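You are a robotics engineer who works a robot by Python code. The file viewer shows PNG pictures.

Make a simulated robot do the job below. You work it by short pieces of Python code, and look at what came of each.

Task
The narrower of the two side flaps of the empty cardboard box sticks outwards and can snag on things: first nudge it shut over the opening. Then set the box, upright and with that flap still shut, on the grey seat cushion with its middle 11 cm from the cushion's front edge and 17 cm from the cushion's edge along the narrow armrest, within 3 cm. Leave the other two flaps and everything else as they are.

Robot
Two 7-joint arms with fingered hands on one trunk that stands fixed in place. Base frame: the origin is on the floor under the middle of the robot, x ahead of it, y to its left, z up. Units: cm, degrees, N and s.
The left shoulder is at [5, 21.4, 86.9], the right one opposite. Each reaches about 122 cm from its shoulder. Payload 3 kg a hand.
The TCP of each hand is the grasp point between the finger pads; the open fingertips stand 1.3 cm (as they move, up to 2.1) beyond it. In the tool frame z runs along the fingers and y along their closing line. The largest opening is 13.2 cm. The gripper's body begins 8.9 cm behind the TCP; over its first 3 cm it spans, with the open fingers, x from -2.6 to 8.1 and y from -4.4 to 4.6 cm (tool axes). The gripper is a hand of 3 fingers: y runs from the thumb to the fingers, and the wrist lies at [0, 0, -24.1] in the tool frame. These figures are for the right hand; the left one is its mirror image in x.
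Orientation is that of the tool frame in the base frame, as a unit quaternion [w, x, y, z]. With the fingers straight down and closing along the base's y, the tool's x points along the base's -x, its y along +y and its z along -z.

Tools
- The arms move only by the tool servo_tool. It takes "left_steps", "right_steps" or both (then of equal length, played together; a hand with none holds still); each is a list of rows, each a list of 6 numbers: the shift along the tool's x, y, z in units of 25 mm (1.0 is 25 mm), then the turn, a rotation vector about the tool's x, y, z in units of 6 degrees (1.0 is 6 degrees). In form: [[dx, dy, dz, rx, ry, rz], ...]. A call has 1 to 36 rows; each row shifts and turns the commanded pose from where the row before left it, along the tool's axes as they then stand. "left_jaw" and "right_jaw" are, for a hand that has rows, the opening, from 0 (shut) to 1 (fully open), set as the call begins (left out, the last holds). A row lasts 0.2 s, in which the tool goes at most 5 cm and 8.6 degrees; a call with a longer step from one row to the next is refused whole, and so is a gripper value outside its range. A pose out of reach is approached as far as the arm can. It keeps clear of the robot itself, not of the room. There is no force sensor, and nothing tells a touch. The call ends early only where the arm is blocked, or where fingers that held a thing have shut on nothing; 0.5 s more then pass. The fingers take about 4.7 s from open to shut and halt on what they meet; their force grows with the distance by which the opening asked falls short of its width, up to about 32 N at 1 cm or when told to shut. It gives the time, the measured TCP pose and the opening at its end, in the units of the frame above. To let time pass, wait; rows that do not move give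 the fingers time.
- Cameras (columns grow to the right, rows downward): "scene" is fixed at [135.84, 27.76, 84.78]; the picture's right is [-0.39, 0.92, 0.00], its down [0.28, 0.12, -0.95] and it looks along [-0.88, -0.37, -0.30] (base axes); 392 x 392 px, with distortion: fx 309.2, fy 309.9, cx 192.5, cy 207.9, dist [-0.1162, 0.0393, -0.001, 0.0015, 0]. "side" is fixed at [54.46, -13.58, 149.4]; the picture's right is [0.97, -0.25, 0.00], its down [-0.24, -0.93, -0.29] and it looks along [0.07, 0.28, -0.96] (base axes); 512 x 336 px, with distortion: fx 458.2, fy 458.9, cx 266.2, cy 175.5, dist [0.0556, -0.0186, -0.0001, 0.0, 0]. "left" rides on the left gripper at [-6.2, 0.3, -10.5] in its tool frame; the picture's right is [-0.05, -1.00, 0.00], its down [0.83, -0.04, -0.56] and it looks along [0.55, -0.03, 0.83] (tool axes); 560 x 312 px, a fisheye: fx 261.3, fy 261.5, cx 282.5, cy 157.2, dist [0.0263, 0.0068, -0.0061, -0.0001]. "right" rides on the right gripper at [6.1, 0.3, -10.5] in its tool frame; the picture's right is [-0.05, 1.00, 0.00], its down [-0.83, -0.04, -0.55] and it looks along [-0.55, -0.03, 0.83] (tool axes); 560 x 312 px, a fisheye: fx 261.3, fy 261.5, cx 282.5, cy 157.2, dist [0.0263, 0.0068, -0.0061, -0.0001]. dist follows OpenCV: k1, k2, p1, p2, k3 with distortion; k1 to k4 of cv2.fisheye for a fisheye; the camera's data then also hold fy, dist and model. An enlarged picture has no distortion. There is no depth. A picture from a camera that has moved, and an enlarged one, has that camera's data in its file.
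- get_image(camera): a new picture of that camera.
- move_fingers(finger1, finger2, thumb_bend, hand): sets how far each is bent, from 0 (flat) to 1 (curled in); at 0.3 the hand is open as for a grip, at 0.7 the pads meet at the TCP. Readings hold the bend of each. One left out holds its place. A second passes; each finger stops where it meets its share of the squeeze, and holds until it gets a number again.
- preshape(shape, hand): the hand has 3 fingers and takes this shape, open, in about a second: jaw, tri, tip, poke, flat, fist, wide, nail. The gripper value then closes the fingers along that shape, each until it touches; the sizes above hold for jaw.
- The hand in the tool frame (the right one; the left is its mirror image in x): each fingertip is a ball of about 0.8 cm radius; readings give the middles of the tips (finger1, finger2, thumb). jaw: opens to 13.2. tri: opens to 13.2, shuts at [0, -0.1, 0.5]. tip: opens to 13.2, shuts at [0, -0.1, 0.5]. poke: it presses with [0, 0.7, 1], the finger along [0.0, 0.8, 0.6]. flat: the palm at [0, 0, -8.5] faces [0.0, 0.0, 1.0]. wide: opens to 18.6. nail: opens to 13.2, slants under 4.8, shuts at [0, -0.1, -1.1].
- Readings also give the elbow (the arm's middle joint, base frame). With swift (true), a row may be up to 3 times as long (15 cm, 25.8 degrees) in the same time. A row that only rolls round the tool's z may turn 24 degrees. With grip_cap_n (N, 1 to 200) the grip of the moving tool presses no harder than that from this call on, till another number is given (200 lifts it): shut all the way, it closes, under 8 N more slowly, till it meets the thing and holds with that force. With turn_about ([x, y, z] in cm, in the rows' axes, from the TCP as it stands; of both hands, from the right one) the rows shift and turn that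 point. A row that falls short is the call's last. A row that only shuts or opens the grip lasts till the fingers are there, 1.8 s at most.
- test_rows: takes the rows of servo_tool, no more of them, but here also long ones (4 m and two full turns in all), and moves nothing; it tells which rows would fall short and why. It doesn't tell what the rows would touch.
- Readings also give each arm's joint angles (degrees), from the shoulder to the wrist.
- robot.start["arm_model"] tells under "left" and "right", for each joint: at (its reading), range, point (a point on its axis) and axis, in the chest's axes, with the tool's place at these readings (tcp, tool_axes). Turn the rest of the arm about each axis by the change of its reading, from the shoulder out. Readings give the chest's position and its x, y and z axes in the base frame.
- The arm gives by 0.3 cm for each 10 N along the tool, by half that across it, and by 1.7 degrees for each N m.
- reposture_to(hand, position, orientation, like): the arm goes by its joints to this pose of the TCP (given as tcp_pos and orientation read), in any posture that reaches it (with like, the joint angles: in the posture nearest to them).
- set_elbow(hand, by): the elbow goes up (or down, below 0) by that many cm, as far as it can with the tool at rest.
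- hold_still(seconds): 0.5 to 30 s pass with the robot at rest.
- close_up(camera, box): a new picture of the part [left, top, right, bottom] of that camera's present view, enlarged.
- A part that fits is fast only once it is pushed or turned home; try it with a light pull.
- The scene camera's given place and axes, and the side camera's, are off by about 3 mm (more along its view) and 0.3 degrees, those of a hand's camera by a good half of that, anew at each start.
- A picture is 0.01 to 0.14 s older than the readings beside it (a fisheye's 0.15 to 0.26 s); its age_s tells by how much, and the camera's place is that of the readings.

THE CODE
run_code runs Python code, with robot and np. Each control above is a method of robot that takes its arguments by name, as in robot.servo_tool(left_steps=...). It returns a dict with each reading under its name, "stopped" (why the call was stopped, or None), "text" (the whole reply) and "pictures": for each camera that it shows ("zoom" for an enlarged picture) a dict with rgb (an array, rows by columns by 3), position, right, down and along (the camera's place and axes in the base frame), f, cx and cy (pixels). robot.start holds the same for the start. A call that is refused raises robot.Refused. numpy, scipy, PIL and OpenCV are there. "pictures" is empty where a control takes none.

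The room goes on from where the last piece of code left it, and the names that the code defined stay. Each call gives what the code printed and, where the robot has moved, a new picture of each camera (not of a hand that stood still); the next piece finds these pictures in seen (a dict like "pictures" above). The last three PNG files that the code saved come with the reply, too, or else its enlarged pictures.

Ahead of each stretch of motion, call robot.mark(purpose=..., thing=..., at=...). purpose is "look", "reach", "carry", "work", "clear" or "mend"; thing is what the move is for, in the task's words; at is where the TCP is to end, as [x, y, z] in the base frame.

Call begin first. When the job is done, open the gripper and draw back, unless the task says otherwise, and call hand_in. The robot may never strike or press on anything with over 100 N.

Request:
begin()

```text
The code runs in /workdir/runs/start0.
t: 0.0
left_tcp_pos: [72.41, 31.2, 69.35]
left_orientation: [0.0, 0.037, 0.999, 0.0]
left_grip_width: 13.18
left_shape: jaw
left_bend: [0.3, 0.3, 0.3]
left_fingertips: [[-1.19, 7.43, 0.47], [1.21, 7.37, 0.48], [0.03, -7.55, 0.41]]
left_joint angles: [9.4, 21.4, -0.9, 16.0, 1.0, 17.4, 77.6]
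left_elbow: [54.67, 28.26, 115.57]
right_tcp_pos: [71.26, -43.64, 74.29]
right_orientation: [0.0, 0.036, 0.999, 0.001]
right_grip_width: 13.19
right_shape: jaw
right_bend: [0.3, 0.3, 0.3]
right_fingertips: [[1.16, 7.35, 0.53], [-1.21, 7.39, 0.53], [0.02, -7.61, 0.4]]
right_joint angles: [-2.6, 21.0, 16.4, 12.4, -15.9, 21.5, -106.2]
right_elbow: [51.78, -36.36, 117.04]
chest position: [-0.01, 0.05, 95.4]
chest axes: [[1.0, 0.0, 0.0], [0.0, 1.0, 0.0], [0.0, 0.0, 1.0]]
at 0 s; pictures: scene, right, left, side
```

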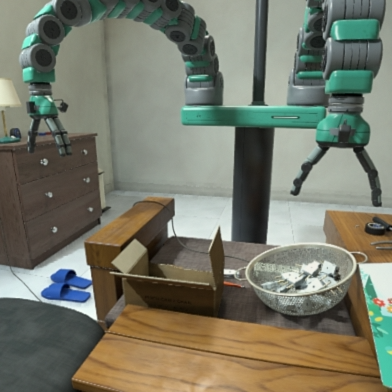

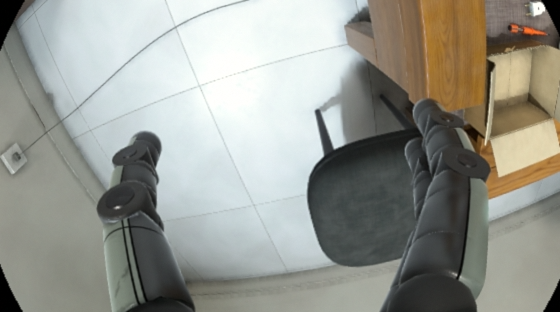

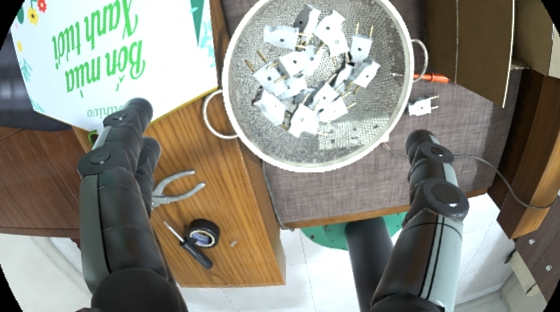

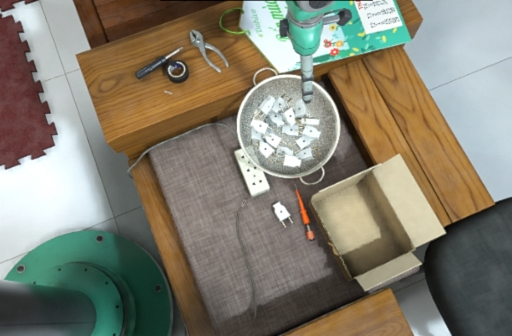

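```python
import numpy as np, cv2
from PIL import Image
print(robot.start.keys())
for k,v in robot.start['pictures'].items():
    print(k,{a:(b if a!='rgb' else b.shape) for a,b in v.items()})
print(robot.start['arm_model'])
def save(p,name,s=1):
    im=Image.fromarray(p['rgb'])
    if s!=1: im=im.resize((int(im.width*s),int(im.height*s)),Image.LANCZOS)
    im.save(name)
a=robot.close_up(camera='side',box=[290,130,470,310]); z1=a['pictures']['zoom']; print({k:v for k,v in z1.items() if k!='rgb'},z1['rgb'].shape)
a=robot.close_up(camera='scene',box=[90,200,250,360]); z2=a['pictures']['zoom']; print({k:v for k,v in z2.items() if k!='rgb'},z2['rgb'].shape)
save(z1,'z1.png');save(z2,'z2.png');save(robot.start['pictures']['side'],'side.png',2.5)
```

```text
dict_keys(['stopped', 'text', 't', 'left_tcp_pos', 'left_orientation', 'left_grip_width', 'left_shape', 'left_bend', 'left_fingertips', 'left_joint angles', 'left_elbow', 'right_tcp_pos', 'right_orientation', 'right_grip_width', 'right_shape', 'right_bend', 'right_fingertips', 'right_joint angles', 'right_elbow', 'chest position', 'chest axes', 'pictures', 'arm_model'])
scene {'position': array([135.84,  27.76,  84.78]), 'right': array([-0.388 ,  0.9217,  0.    ]), 'down': array([ 0.2765,  0.1164, -0.9539]), 'along': array([-0.8792, -0.3701, -0.3   ]), 'f': 309.2, 'cx': 192.5, 'cy': 207.9, 'fy': 309.9, 'dist': array([-0.1162,  0.0393, -0.001 ,  0.0015,  0.    ]), 'model': 'radial', 'age_s': 0.12, 'rgb': (392, 392, 3)}
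right {'position': array([ 65.12, -42.76,  84.88]), 'right': array([1.218e-01, 9.925e-01, 9.000e-04]), 'down': array([ 0.8259, -0.1018,  0.5545]), 'along': array([ 0.5505, -0.0667, -0.8322]), 'f': 261.3, 'cx': 282.5, 'cy': 157.2, 'fy': 261.5, 'dist': array([ 0.0263,  0.0068, -0.0061, -0.0001]), 'model': 'fisheye', 'age_s': 0.208, 'rgb': (312, 560, 3)}
left {'position': array([78.58, 31.06, 79.96]), 'right': array([-1.830e-02, -9.998e-01,  8.000e-04]), 'down': array([-0.8322,  0.0158,  0.5543]), 'along': array([-0.5542,  0.0094, -0.8323]), 'f': 261.3, 'cx': 282.5, 'cy': 157.2, 'fy': 261.5, 'dist': array([ 0.0263,  0.0068, -0.0061, -0.0001]), 'model': 'fisheye', 'age_s': 0.223, 'rgb': (312, 560, 3)}
side {'position': array([ 54.46, -13.58, 149.4 ]), 'right': array([ 0.9681, -0.2504,  0.    ]), 'down': array([-0.2394, -0.9258, -0.2927]), 'along': array([ 0.0733,  0.2833, -0.9562]), 'f': 458.2, 'cx': 266.2, 'cy': 175.5, 'fy': 458.9, 'dist': array([ 0.0556, -0.0186, -0.0001,  0.    ,  0.    ]), 'model': 'radial', 'age_s': 0.112, 'rgb': (336, 512, 3)}
{'left': {'at': [9.37, 21.35, -0.91, 15.97, 1.01, 17.37, 77.59], 'range': [[-141.0, 141.0], [-24.0, 37.0], [-36.0, 36.0], [-17.0, 37.0], [-164.0, 164.0], [-39.0, 39.0], [-172.0, 172.0]], 'point': [[5.0, 21.37, -8.5], [12.79, 22.66, 12.62], [26.25, 24.76, 19.25], [54.83, 28.63, 20.25], [60.74, 29.49, 15.6], [72.35, 31.2, -1.89], [72.35, 31.2, -7.89]], 'axis': [[0.0, 0.0, 1.0], [-0.4885, 2.96, 0.0], [-0.8634, -0.1425, 1.7984], [-0.5382, 3.9632, 0.0557], [-0.7805, -0.1146, 0.6146], [-0.436, 2.9682, -0.0001], [0.0004, 0.0001, 1.0]], 'slides': [False, False, False, False, False, False, False], 'tcp': [72.34, 31.2, -26.02], 'tool_axes': [[-0.9975, 0.0707, 0.0004], [0.0707, 0.9975, -0.0001], [-0.0004, -0.0001, -1.0]]}, 'right': {'at': [-2.55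, 20.98, 16.39, 12.41, -15.87, 21.5, -106.22], 'range': [[-141.0, 141.0], [-24.0, 37.0], [-36.0, 36.0], [-17.0, 37.0], [-164.0, 164.0], [-39.0, 39.0], [-172.0, 172.0]], 'point': [[5.0, -21.38, -8.5], [12.77, -21.03, 12.71], [26.07, -22.58, 19.46], [51.86, -36.54, 21.77], [58.28, -38.91, 18.5], [71.26, -43.72, 3.09], [71.26, -43.72, -2.91]], 'axis': [[0.0, 0.0, -1.0], [-0.1336, 2.997, 0.0], [0.9093, 0.0405, -1.7809], [1.7767, 3.4455, 0.9857], [0.8463, -0.3132, -0.4309], [1.0406, 2.8137, -0.0011], [-0.0003, -0.0002, -1.0]], 'slides': [False, False, False, False, False, False, False], 'tcp': [71.25, -43.72, -21.04], 'tool_axes': [[-0.9975, 0.071, 0.0003], [0.071, 0.9975, -0.0003], [-0.0003, -0.0002, -1.0]]}}
{'position': array([ 54.46, -13.58, 149.4 ]), 'right': array([ 0.9681, -0.2504,  0.    ]), 'down': array([-0.2394, -0.9258, -0.2927]), 'along': array([ 0.0733,  0.2833, -0.9562]), 'f': 851.8, 'cx': 46.4, 'cy': 84.2, 'age_s': 0.112} (333, 512, 3)
{'position': array([135.84,  27.76,  84.78]), 'right': array([-0.388 ,  0.9217,  0.    ]), 'down': array([ 0.2765,  0.1164, -0.9539]), 'along': array([-0.8792, -0.3701, -0.3   ]), 'f': 728.9, 'cx': 252.3, 'cy': 18.6, 'age_s': 0.12} (392, 392, 3)
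at 0 s; pictures: z1.png, z2.png, side.png
```

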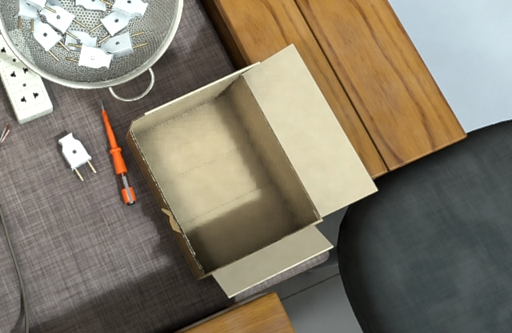

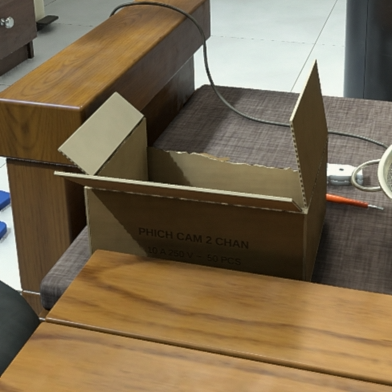

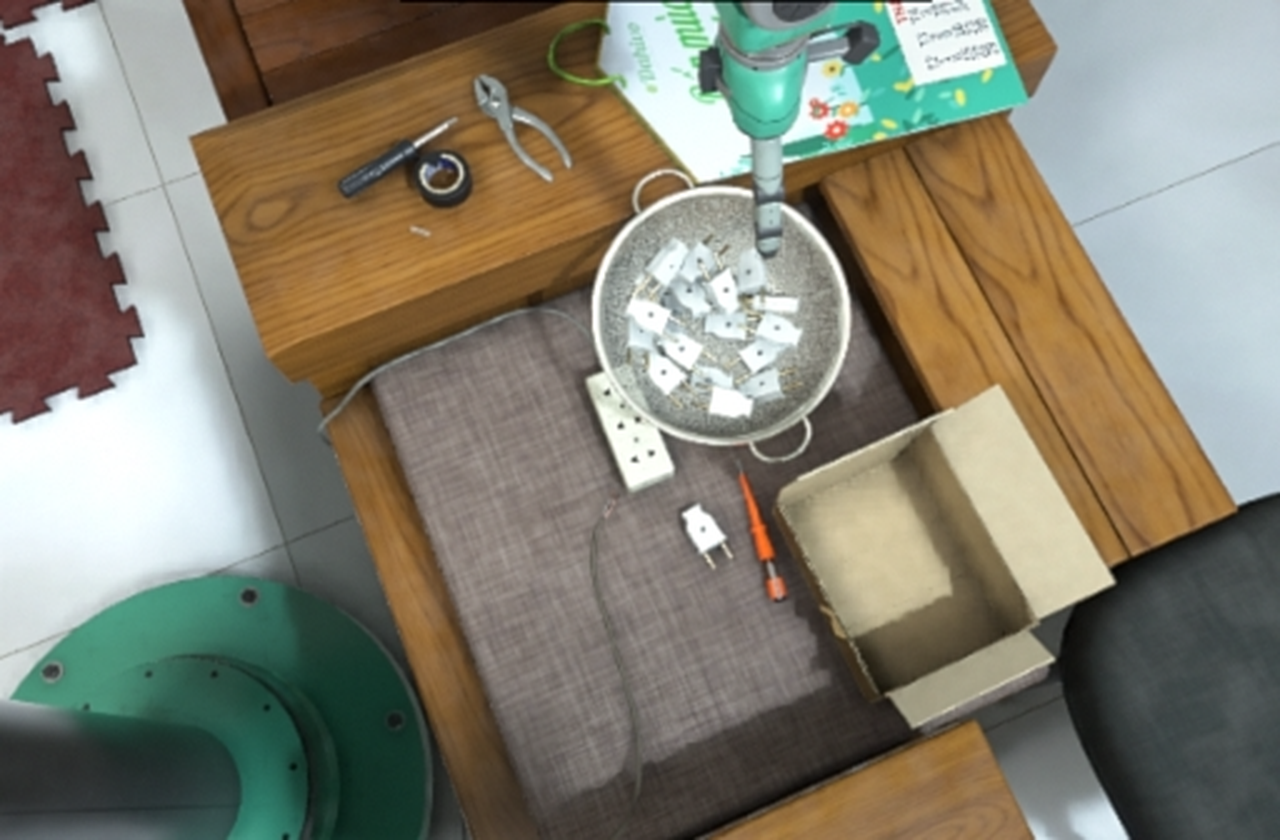

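```python
def zoom(cam,box,name=None,s=2):
    z=robot.close_up(camera=cam,box=box)['pictures']['zoom']
    if name: save(z,name,s)
    return z
zs=zoom('side',[300,145,455,300],'zs.png',3)
zc=zoom('scene',[105,215,235,345],'zc.png',3)
zr=zoom('right',[440,10,560,190],'zr.png',3)
for z in (zs,zc,zr): print({k:v for k,v in z.items() if k!='rgb'},z['rgb'].shape)
```

```text
{'position': array([ 54.46, -13.58, 149.4 ]), 'right': array([ 0.9681, -0.2504,  0.    ]), 'down': array([-0.2394, -0.9258, -0.2927]), 'along': array([ 0.0733,  0.2833, -0.9562]), 'f': 988.5, 'cx': 17.7, 'cy': 65.6, 'age_s': 0.112} (333, 512, 3)
{'position': array([135.84,  27.76,  84.78]), 'right': array([-0.388 ,  0.9217,  0.    ]), 'down': array([ 0.2765,  0.1164, -0.9539]), 'along': array([-0.8792, -0.3701, -0.3   ]), 'f': 902.0, 'cx': 264.7, 'cy': -20.9, 'age_s': 0.12} (392, 392, 3)
{'position': array([ 65.12, -42.76,  84.88]), 'right': array([1.218e-01, 9.925e-01, 9.000e-04]), 'down': array([ 0.8259, -0.1018,  0.5545]), 'along': array([ 0.5505, -0.0667, -0.8322]), 'f': 238.9, 'cx': 47.5, 'cy': 512.1, 'age_s': 0.208} (560, 560, 3)
at 0 s; pictures: zs.png, zc.png, zr.png
```

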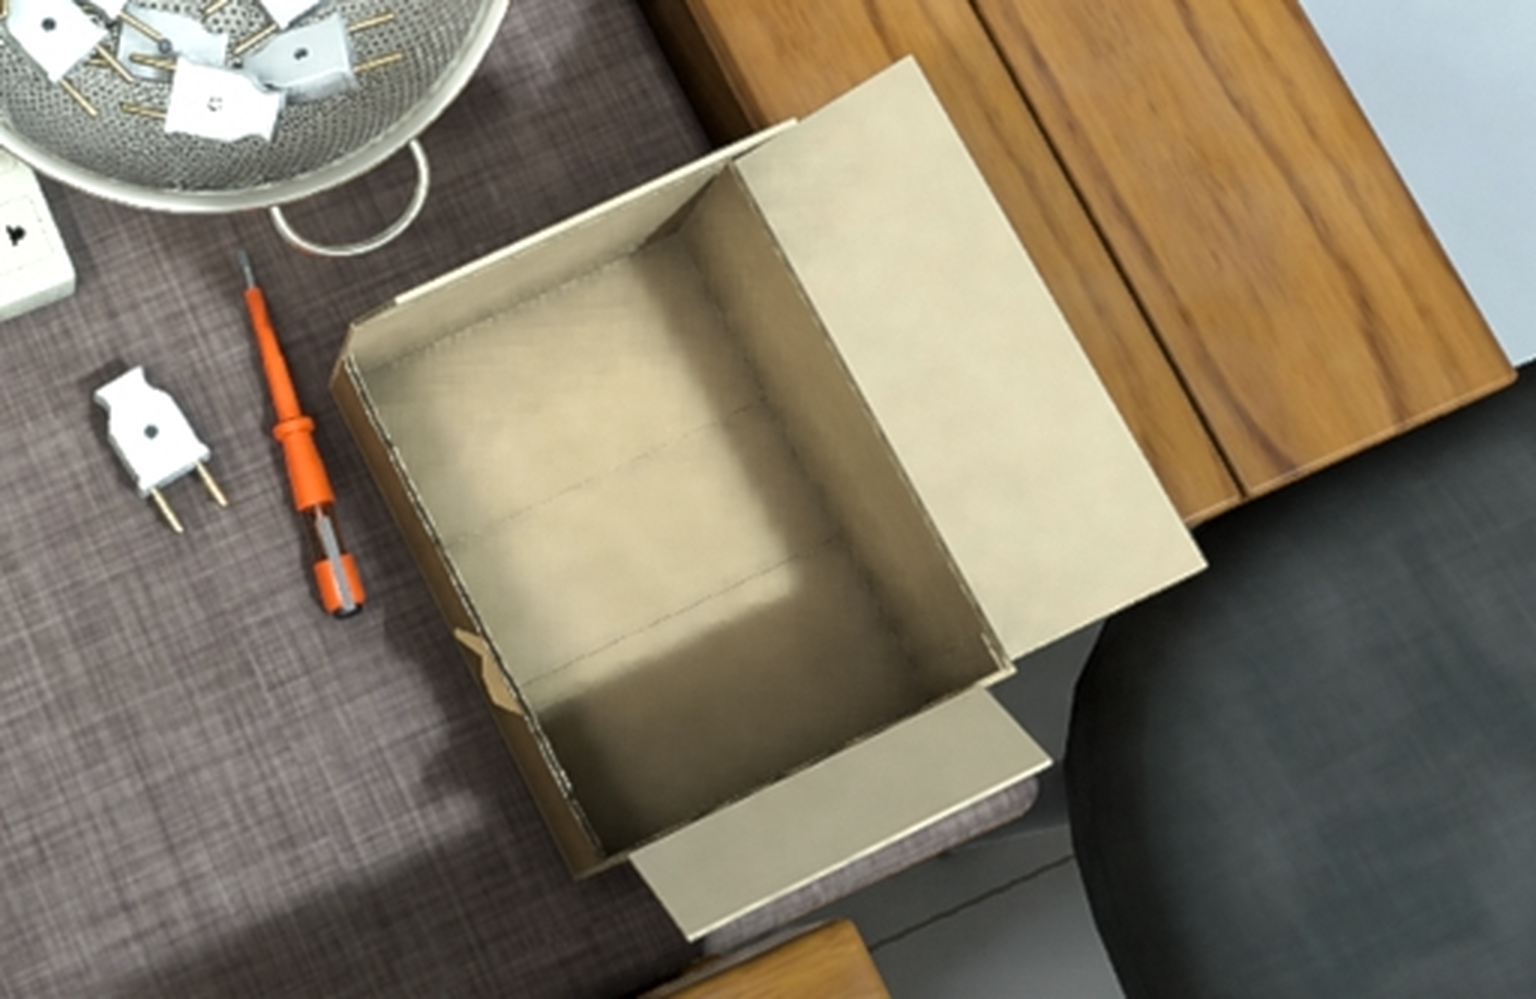

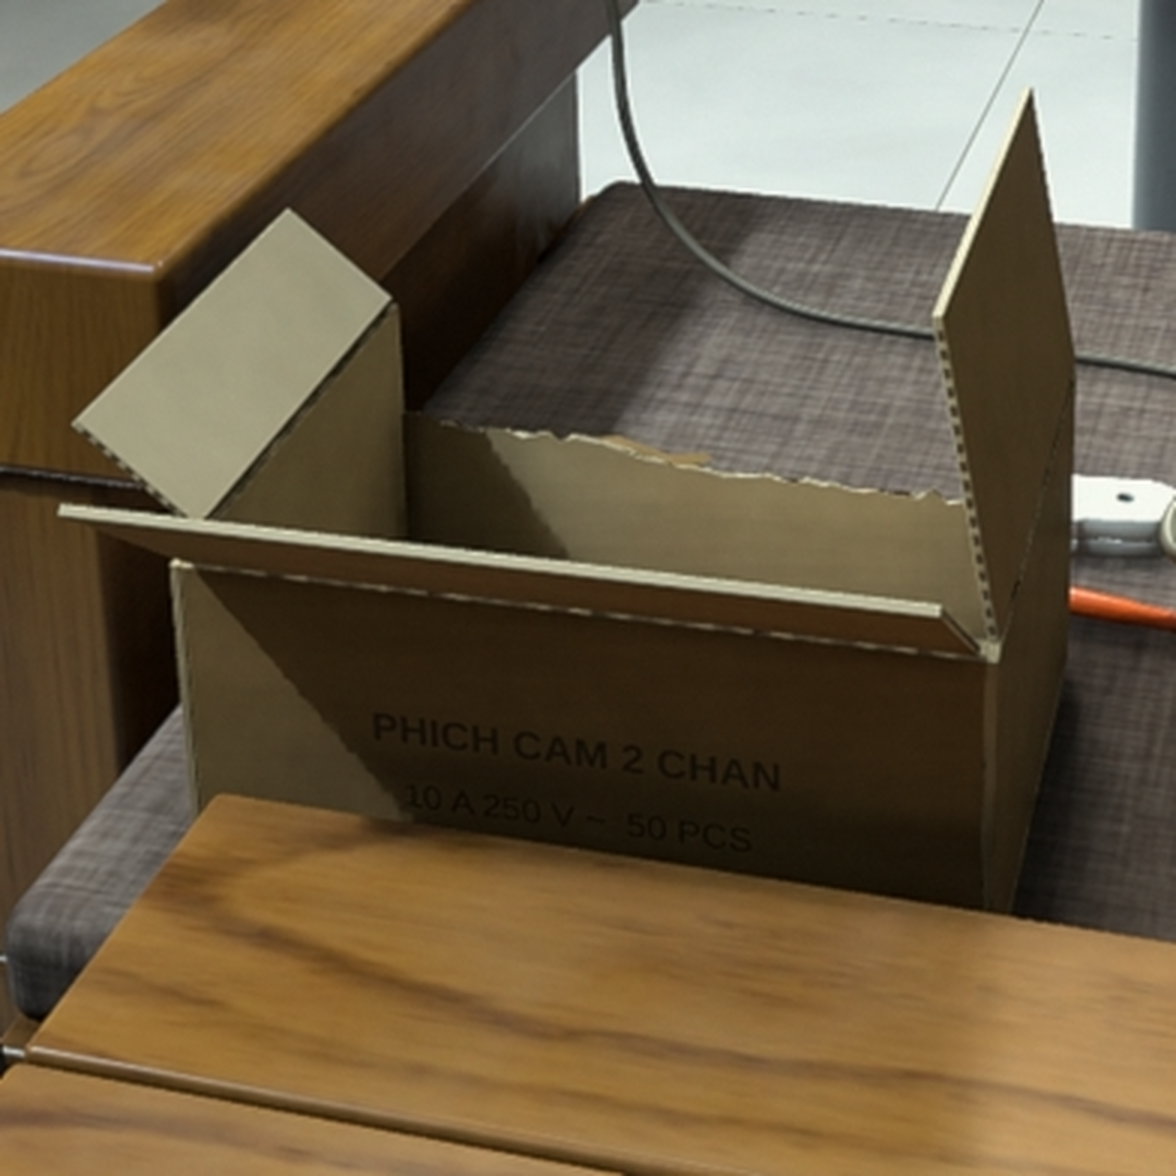

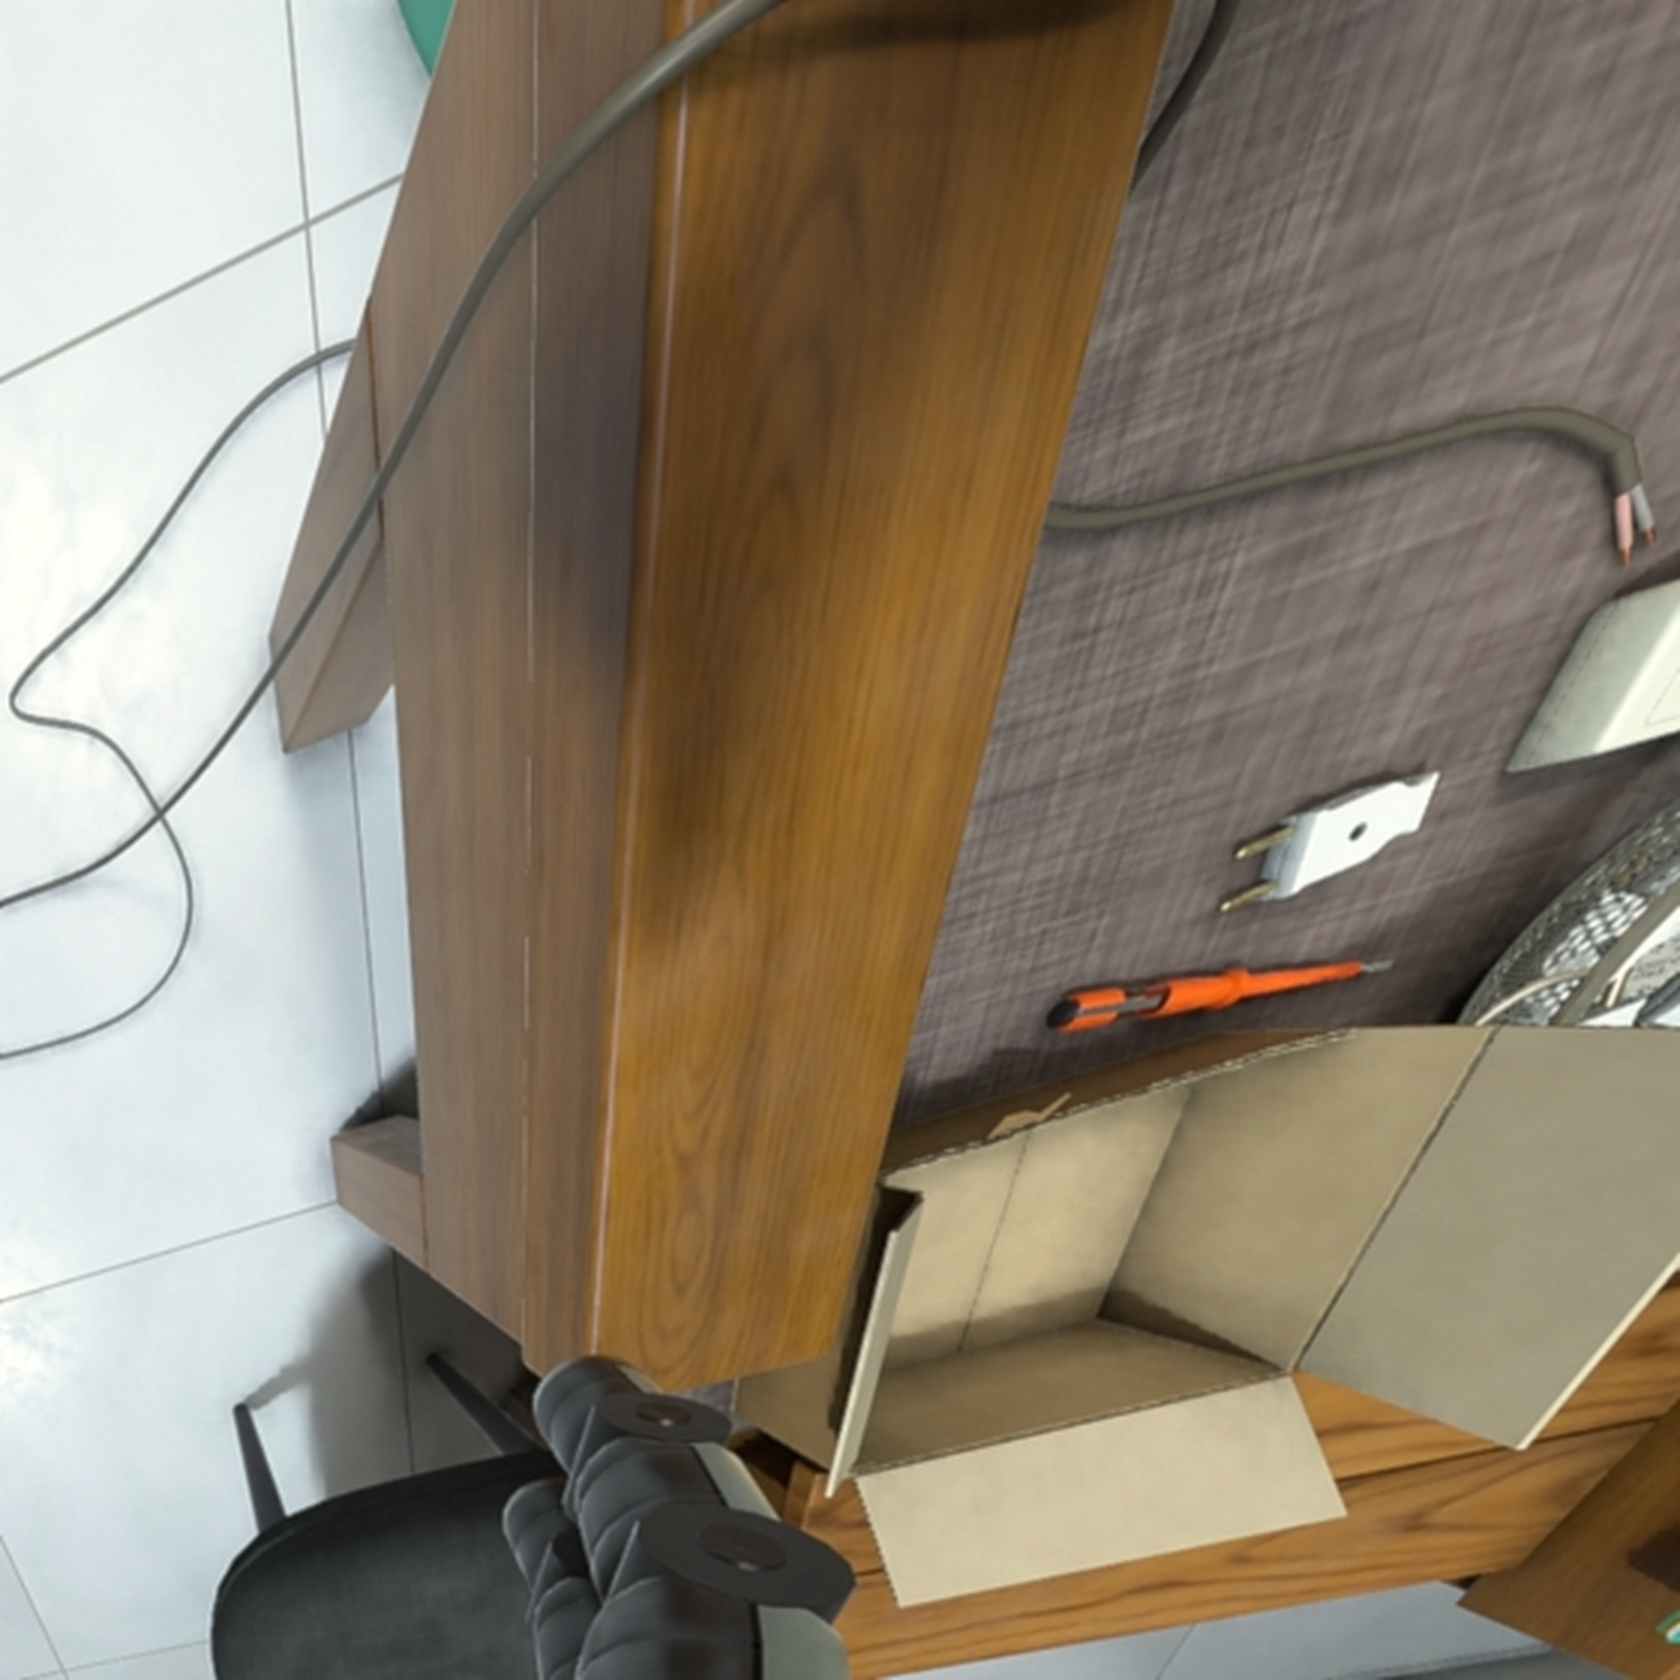

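```python
def ray(p,uv,s=1):
    u,v=(uv[0]+0.5)/s-0.5,(uv[1]+0.5)/s-0.5
    if 'dist' in p and p.get('model') in('radial','fisheye'):
        K=np.array([[p['f'],0,p['cx']],[0,p['fy'],p['cy']],[0,0,1.]])
        pt=np.array([[[u,v]]],float)
        q=cv2.fisheye.undistortPoints(pt,K,np.array(p['dist'],float)) if p['model']=='fisheye' else cv2.undistortPoints(pt,K,np.array(p['dist'],float))
        x,y=q[0,0]
    else: x,y=(u-p['cx'])/p['f'],(v-p['cy'])/p['f']
    d=np.array(p['right'])*x+np.array(p['down'])*y+np.array(p['along'])
    return np.array(p['position'],float),d/np.linalg.norm(d)
def tri(*rs):
    A=np.zeros((3,3));b=np.zeros(3)
    for o,d in rs:
        M=np.eye(3)-np.outer(d,d);A+=M;b+=M@o
    X=np.linalg.solve(A,b)
    return X,[round(float(np.linalg.norm(np.cross(X-o,d))),2) for o,d in rs]
def onz(r,z):
    o,d=r;return o+d*(z-o[2])/d[2]
def proj(p,X,s=1):
    X=np.atleast_2d(np.array(X,float))-np.array(p['position'])
    c=np.stack([X@p['right'],X@p['down'],X@p['along']],1)
    if 'dist' in p and p.get('model') in('radial','fisheye'):
        K=np.array([[p['f'],0,p['cx']],[0,p['fy'],p['cy']],[0,0,1.]])
        if p['model']=='fisheye': q=cv2.fisheye.projectPoints(c[None],np.zeros(3),np.zeros(3),K,np.array(p['dist'],float))[0][0]
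        else: q=cv2.projectPoints(c,np.zeros(3),np.zeros(3),K,np.array(p['dist'],float))[0][:,0]
    else: q=np.stack([c[:,0]/c[:,2]*p['f']+p['cx'],c[:,1]/c[:,2]*p['f']+p['cy']],1)
    return (q+0.5)*s-0.5
np.set_printoptions(precision=2,suppress=True)
P={}
pts={'nf_tip_near':((692,940),(289,209),(893,1232)),
'nf_tip_far':((1050,762),(73,425),(830,1495)),
'nf_h_near':((630,855),(392,298),None),
'nf_h_far':((988,686),(200,520),None),
'rim_far_r':((1014,668),(176,563),None),
'rim_far_l':((731,160),(995,648),(1293,1370)),
'lf_r':((1207,567),(60,510),(900,1605)),
'lf_l':((911,55),(941,608),(1346,1515)),
'tf_near':((397,300),(1030,89),None),
'tf_far':((797,120),(937,318),(1524,1448)),
'rim_near_l':((352,325),(1074,378),(1497,1027)),
'tape':((457,632),(708,457),(1068,1096)),
}
for k,(a,b,c) in pts.items():
    X,e=tri(ray(zs,a,3),ray(zc,b,3)); P[k]=X
    print(k,X,e, tri(ray(zs,a,3),ray(zc,b,3),ray(zr,c,3)) if c else '')
zs2=zoom('side',[110,120,330,336],'zs2.png',3)
zc2=zoom('scene',[130,190,290,330],'zc2.png',3)
zl=zoom('left',[250,60,560,290],'zl.png',3)
for z in (zs2,zc2,zl): print({k:v for k,v in z.items() if k!='rgb'},z['rgb'].shape)
```

```text
nf_tip_near [ 75.   -13.75  53.89] [0.04, 0.04] (array([ 74.82, -13.67,  53.99]), [0.21, 0.19, 0.36])
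nf_tip_far [ 87.89 -11.45  53.65] [0.07, 0.07] (array([ 87.67, -11.26,  53.82]), [0.18, 0.4, 0.56])
nf_h_near [ 74.45 -10.74  51.38] [0.01, 0.01] 
nf_h_far [87.44 -8.44 51.48] [0.08, 0.08] 
rim_far_r [88.69 -8.16 51.03] [0.03, 0.03] 
rim_far_l [85.04 11.09 51.27] [0.16, 0.16] (array([84.78, 11.14, 51.29]), [0.37, 0.13, 0.4])
lf_r [94.17 -6.92 55.57] [0.03, 0.03] (array([93.9 , -6.75, 55.66]), [0.25, 0.35, 0.57])
lf_l [90.71 11.89 55.68] [0.05, 0.05] (array([90.46, 11.95, 55.73]), [0.27, 0.18, 0.4])
tf_near [70.96  7.21 59.24] [0.04, 0.04] 
tf_far [85.09  9.73 59.19] [0.02, 0.02] (array([84.81,  9.77, 59.27]), [0.26, 0.2, 0.39])
rim_near_l [70.75  8.66 50.89] [0.03, 0.03] (array([70.62,  8.71, 51.06]), [0.16, 0.21, 0.31])
tape [71.89 -1.9  46.83] [0.0, 0.0] (array([71.76, -1.83, 46.98]), [0.14, 0.21, 0.32])
{'position': array([ 54.46, -13.58, 149.4 ]), 'right': array([ 0.97, -0.25,  0.  ]), 'down': array([-0.24, -0.93, -0.29]), 'along': array([ 0.07,  0.28, -0.96]), 'f': 710.7, 'cx': 326.9, 'cy': 85.8, 'age_s': 0.112} (333, 512, 3)
{'position': array([135.84,  27.76,  84.78]), 'right': array([-0.39,  0.92,  0.  ]), 'down': array([ 0.28,  0.12, -0.95]), 'along': array([-0.88, -0.37, -0.3 ]), 'f': 737.9, 'cx': 152.8, 'cy': 67.8, 'age_s': 0.12} (392, 392, 3)
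{'position': array([78.58, 31.06, 79.96]), 'right': array([-0.02, -1.  ,  0.  ]), 'down': array([-0.83,  0.02,  0.55]), 'along': array([-0.55,  0.01, -0.83]), 'f': 201.4, 'cx': 127.9, 'cy': 127.9, 'age_s': 0.223} (560, 560, 3)
at 0 s; pictures: zs2.png, zc2.png, zl.png
```

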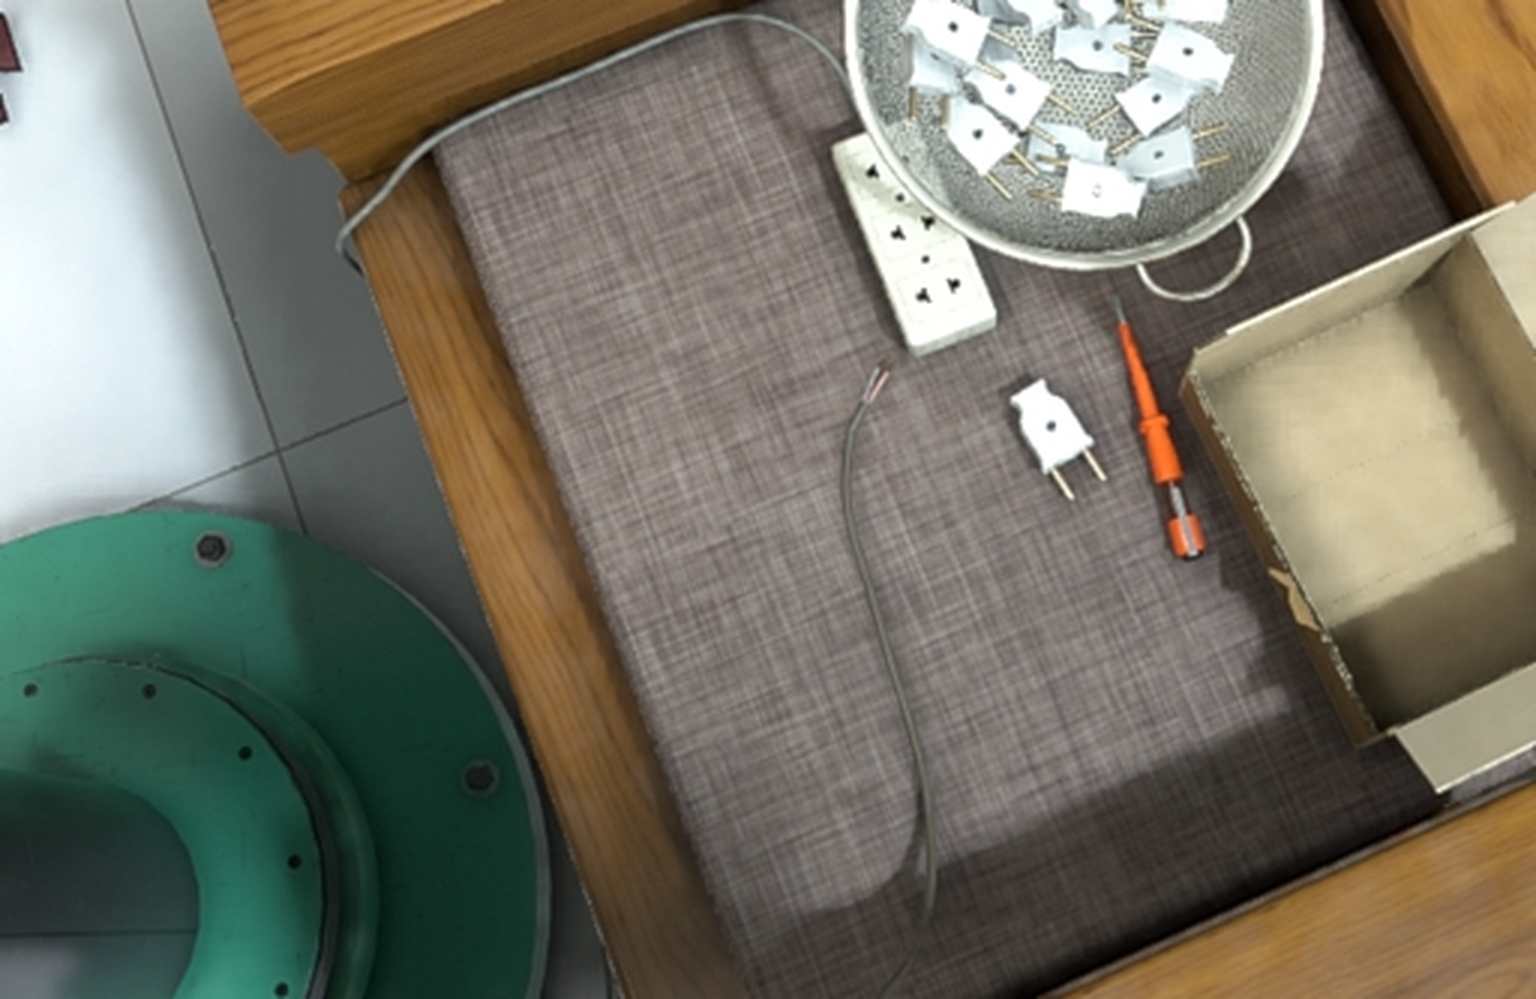

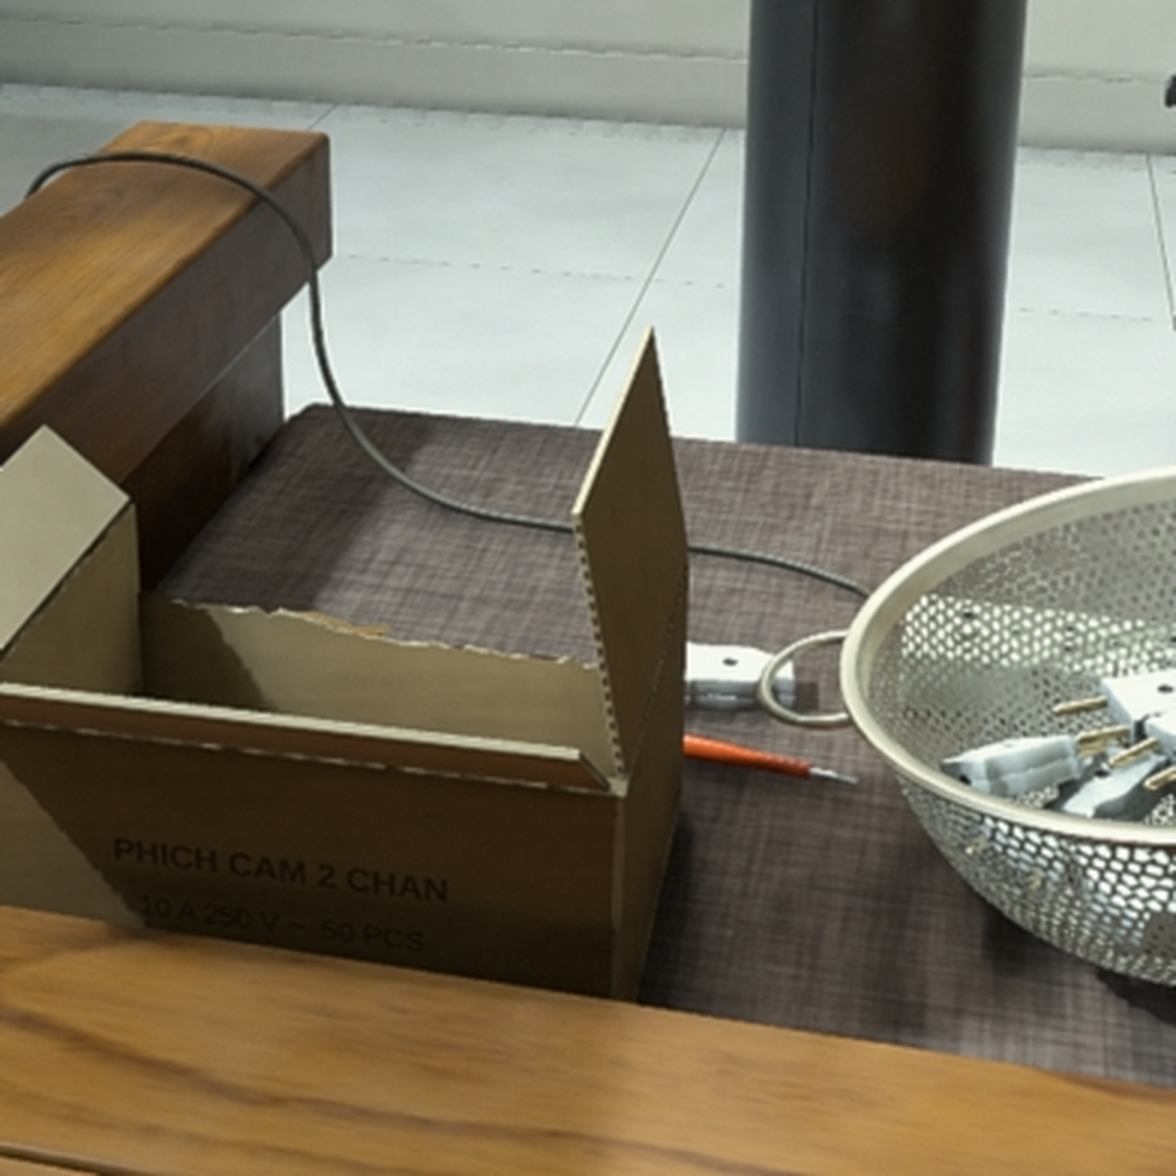

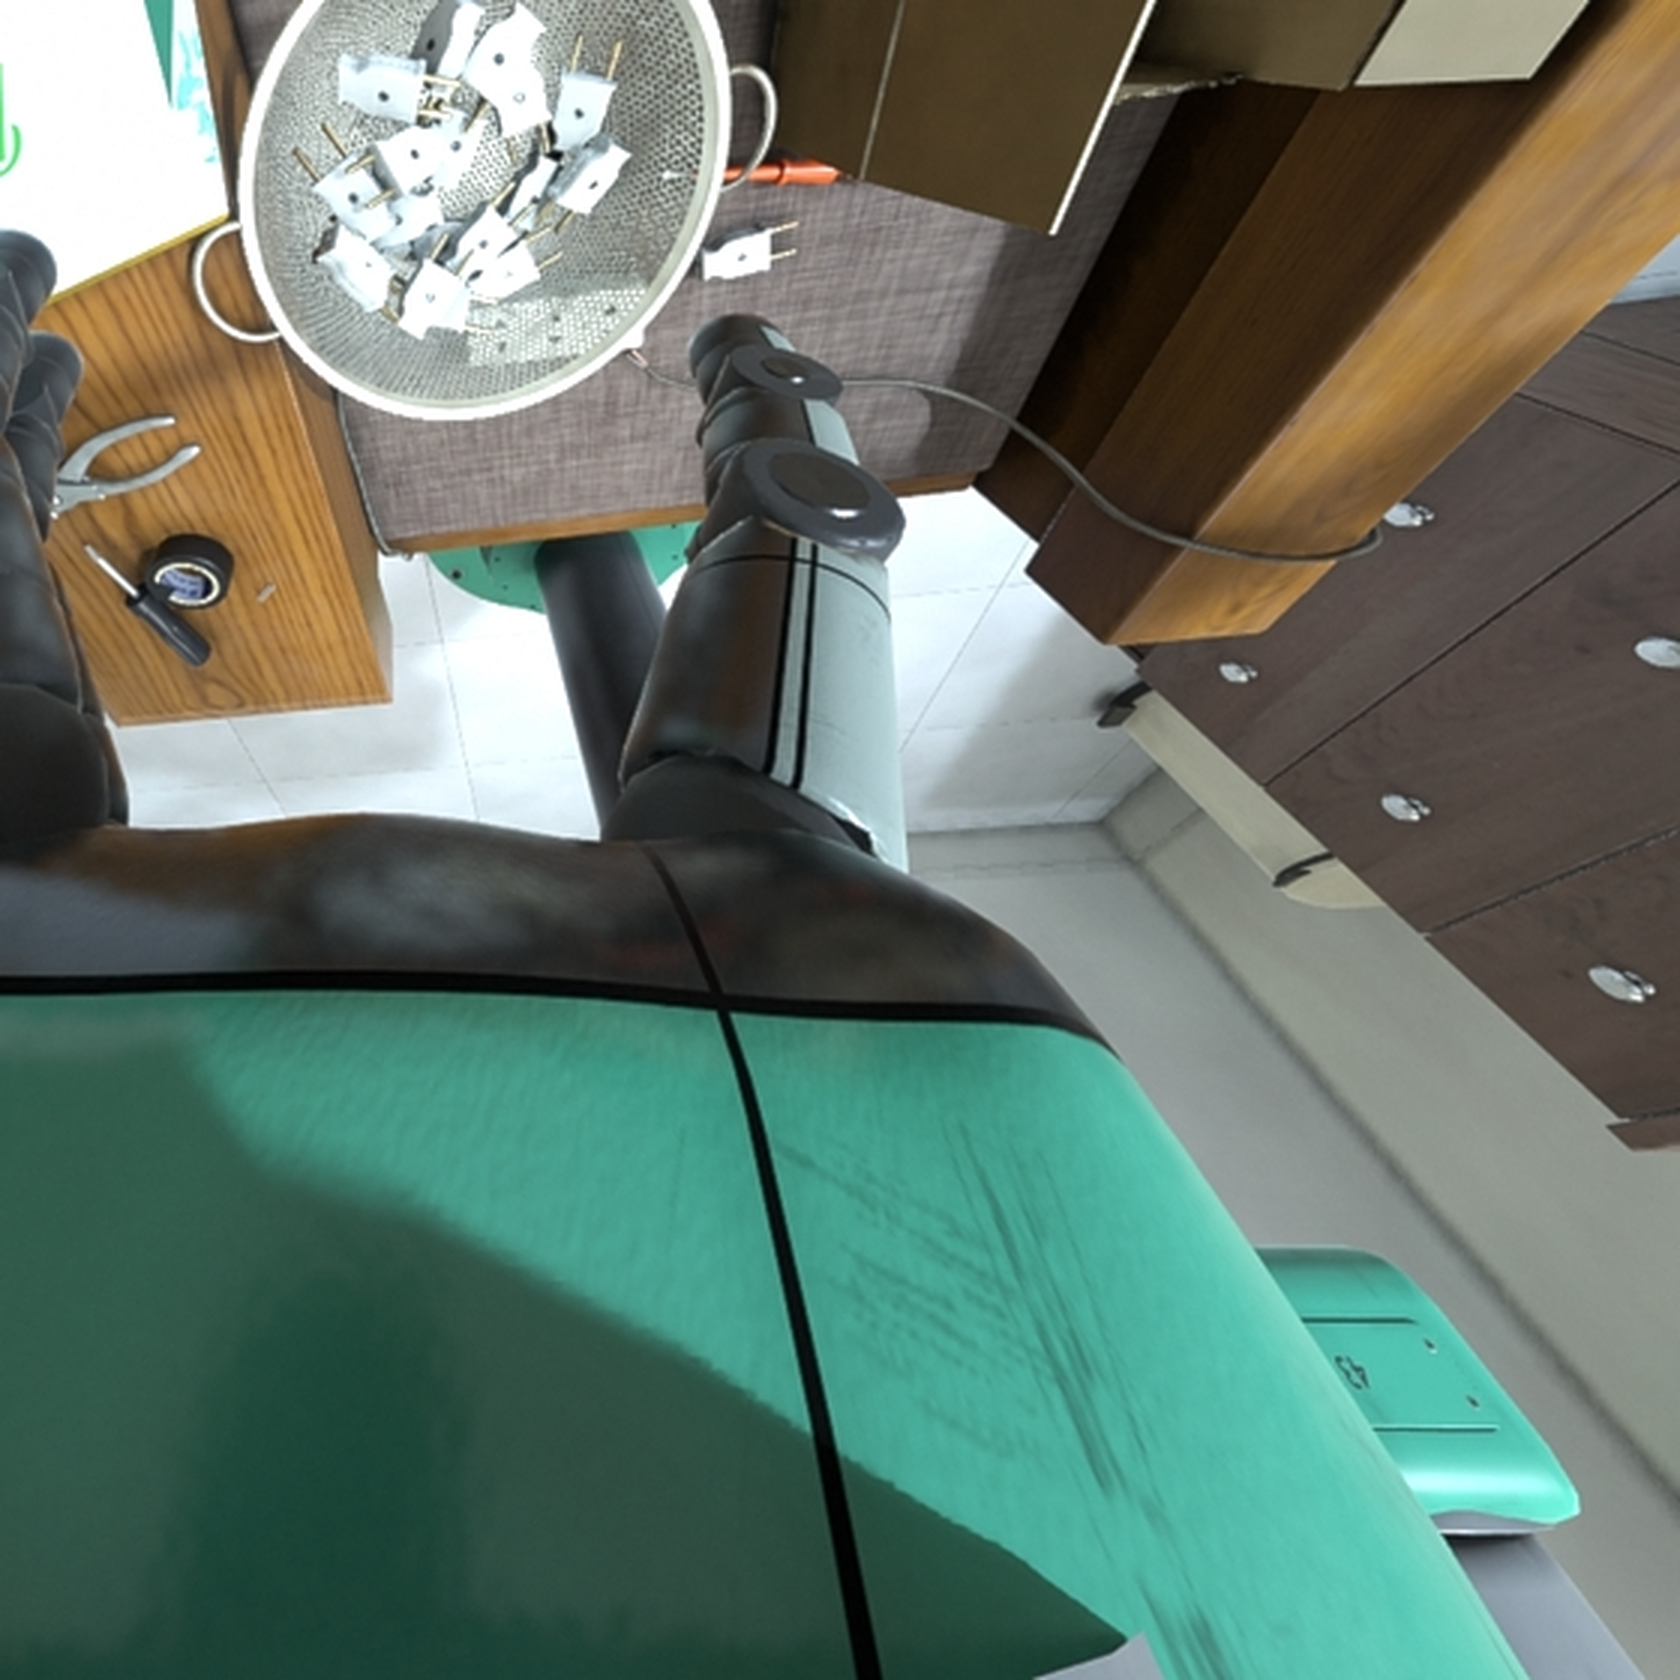

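```python
print('screw tip',tri(ray(zs2,(1116,296),3),ray(zc2,(858,780),3),ray(zr,(1392,964),3)))
print('plug hole',tri(ray(zs2,(1051,426),3),ray(zc2,(731,661),3),ray(zr,(1356,831),3),ray(zl,(738,257),3)))
print('cush corner',tri(ray(zc2,(305,407),3),ray(zl,(990,468),3)))
print('arm top front in',tri(ray(zc2,(327,134),3),ray(zl,(1108,643),3)))
print('arm top front out',tri(ray(zc2,(141,121),3),ray(zl,(1265,632),3)))
print('arm bot front in',tri(ray(zc2,(332,254),3),ray(zl,(1027,571),3)))
print('arm top back in',tri(ray(zs,(851,920),3),ray(zc,(159,267),3),ray(zr,(836,1356),3)))
print('box bottom near r', [onz(ray(zs,(577,879),3),z) for z in (40,41,42)])
print('box bottom near l', [onz(ray(zs,(331,387),3),z) for z in (40,41,42)])
for z in (40,41):
  print(z)
  for uv in [(440,165),(500,330),(580,545),(660,750),(745,985)]: print(' front edge',onz(ray(zs2,uv,3),z))
  for uv in [(330,406),(600,430),(1090,478)]: print(' front edge scene',onz(ray(zc2,uv,3),z))
  for uv in [(400,540),(690,506),(900,480),(985,470)]: print(' front edge left',onz(ray(zl,uv,3),z))
  for uv in [(1050,992),(1250,895),(1430,812)]: print(' side edge',onz(ray(zs2,uv,3),z))
  for uv in [(1030,805),(900,880),(780,930)]: print(' side edge zs',onz(ray(zs,uv,3),z))
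  for uv in [(990,466),(1080,292),(1175,105)]: print(' side edge left',onz(ray(zl,uv,3),z))
  for uv in [(285,425),(160,590)]: print(' side edge scene',onz(ray(zc2,uv,3),z))
  for uv in [(885,365),(862,410),(845,490),(870,600),(905,700),(928,800),(932,880),(920,940),(885,995)]: print(' cord',onz(ray(zs2,uv,3),z+.3))
```

```text
screw tip (array([68.69, 14.39, 42.94]), [0.23, 0.12, 0.26])
plug hole (array([63.58,  8.51, 43.47]), [0.27, 0.12, 0.23, 0.26])
cush corner (array([ 43.47, -19.54,  41.45]), [0.07, 0.07])
arm top front in (array([ 37.6 , -20.91,  53.99]), [0.17, 0.17])
arm top front out (array([ 38.73, -31.27,  53.93]), [0.1, 0.1])
arm bot front in (array([ 37.62, -20.73,  47.53]), [0.16, 0.16])
arm top back in (array([ 79.86, -14.32,  54.25]), [0.16, 0.39, 0.51])
box bottom near r [array([ 74.66, -10.75,  40.  ]), array([ 74.48, -10.77,  41.  ]), array([ 74.29, -10.8 ,  42.  ])]
box bottom near l [array([71.12,  8.96, 40.  ]), array([70.96,  8.75, 41.  ]), array([70.81,  8.55, 42.  ])]
40
 front edge [35.65 31.35 40.  ]
 front edge [37.08 21.39 40.  ]
 front edge [38.94  9.06 40.  ]
 front edge [40.78 -2.08 40.  ]
 front edge [ 42.47 -14.04  40.  ]
 front edge scene [ 39.61 -20.09  40.  ]
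 front edge scene [37.12 -6.03 40.  ]
 front edge scene [33.45 17.78 40.  ]
 front edge left [34.06 30.37 40.  ]
 front edge left [38.07  3.74 40.  ]
 front edge left [ 40.94 -14.09  40.  ]
 front edge left [ 41.98 -21.02  40.  ]
 side edge [ 56.73 -18.06  40.  ]
 side edge [ 67.42 -16.16  40.  ]
 side edge [ 77.21 -14.61  40.  ]
 side edge zs [ 91.37 -12.36  40.  ]
 side edge zs [ 85.92 -13.7   40.  ]
 side edge zs [ 81.18 -14.28  40.  ]
 side edge left [ 42.44 -21.21  40.  ]
 side edge left [ 59.06 -18.8   40.  ]
 side edge left [ 71.49 -16.9   40.  ]
 side edge scene [ 42.77 -21.11  40.  ]
 side edge scene [ 61.05 -17.82  40.  ]
 cord [56.42 14.33 40.3 ]
 cord [54.68 12.27 40.3 ]
 cord [52.83  8.37 40.3 ]
 cord [52.74  2.53 40.3 ]
 cord [53.27 -2.79 40.3 ]
 cord [53.2  -7.82 40.3 ]
 cord [ 52.46 -11.57  40.3 ]
 cord [ 51.21 -14.14  40.3 ]
 cord [ 48.96 -16.18  40.3 ]
41
 front edge [35.82 30.94 41.  ]
 front edge [37.24 21.07 41.  ]
 front edge [39.08  8.85 41.  ]
 front edge [40.91 -2.18 41.  ]
 front edge [ 42.58 -14.03  41.  ]
 front edge scene [ 41.76 -19.02  41.  ]
 front edge scene [39.33 -5.27 41.  ]
 front edge scene [35.73 18.   41.  ]
 front edge left [35.17 30.39 41.  ]
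 front edge left [39.08  4.43 41.  ]
 front edge left [ 41.88 -12.96  41.  ]
 front edge left [ 42.9  -19.72  41.  ]
 side edge [ 56.71 -18.02  41.  ]
 side edge [ 67.3  -16.14  41.  ]
 side edge [ 77.01 -14.6   41.  ]
 side edge zs [ 91.04 -12.37  41.  ]
 side edge zs [ 85.64 -13.7   41.  ]
 side edge zs [ 80.93 -14.27  41.  ]
 side edge left [ 43.35 -19.9   41.  ]
 side edge left [ 59.55 -17.56  41.  ]
 side edge left [ 71.67 -15.7   41.  ]
 side edge scene [ 44.85 -20.02  41.  ]
 side edge scene [ 62.72 -16.8   41.  ]
 cord [56.4  14.08 41.3 ]
 cord [54.67 12.04 41.3 ]
 cord [52.84  8.17 41.3 ]
 cord [52.76  2.38 41.3 ]
 cord [53.28 -2.89 41.3 ]
 cord [53.21 -7.87 41.3 ]
 cord [ 52.48 -11.58  41.3 ]
 cord [ 51.24 -14.14  41.3 ]
 cord [ 49.01 -16.16  41.3 ]
at 0 s; pictures: none, as the robot has not moved
```

```python
zh=zoom('scene',[275,95,392,215],'zh.png',3)
zh2=zoom('scene',[10,75,100,165],'zh2.png',2)
# cord in 3D: match side polyline against scene polyline
def dense(pl,n=30):
    pl=np.array(pl,float);return np.concatenate([np.linspace(pl[i],pl[i+1],n,endpoint=False) for i in range(len(pl)-1)]+[pl[-1:]])
sc=dense([(260,190),(300,240),(314,290),(320,350),(345,420),(385,465),(440,502),(500,520),(570,527),(690,549),(760,558),(820,573),(868,596)])
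for uv in [(862,410),(845,490),(870,600),(905,700),(918,750),(928,800),(932,840),(932,880),(920,940),(885,995)]:
    r=ray(zs2,uv,3);best=min((tri(r,ray(zc2,q,3)) for q in sc),key=lambda t:t[1][0]);print(uv,best)
zk=zoom('side',[370,230,500,336],'zk.png',2.5)
```

```text
(862, 410) (array([54.69, 11.67, 42.62]), [0.05, 0.05])
(845, 490) (array([52.87,  7.93, 42.41]), [0.02, 0.02])
(870, 600) (array([52.77,  2.24, 42.28]), [0.01, 0.01])
(905, 700) (array([53.28, -2.99, 42.45]), [0.02, 0.02])
(918, 750) (array([53.33, -5.5 , 42.36]), [0.01, 0.01])
(928, 800) (array([53.23, -7.94, 42.6 ]), [0.01, 0.01])
(932, 840) (array([52.97, -9.84, 43.35]), [0.01, 0.01])
(932, 880) (array([ 52.54, -11.65,  44.27]), [0.01, 0.01])
(920, 940) (array([ 51.4 , -14.11,  46.66]), [0.0, 0.0])
(885, 995) (array([ 49.47, -15.94,  50.42]), [0.0, 0.0])
at 0 s; pictures: zh.png, zh2.png, zk.png
```

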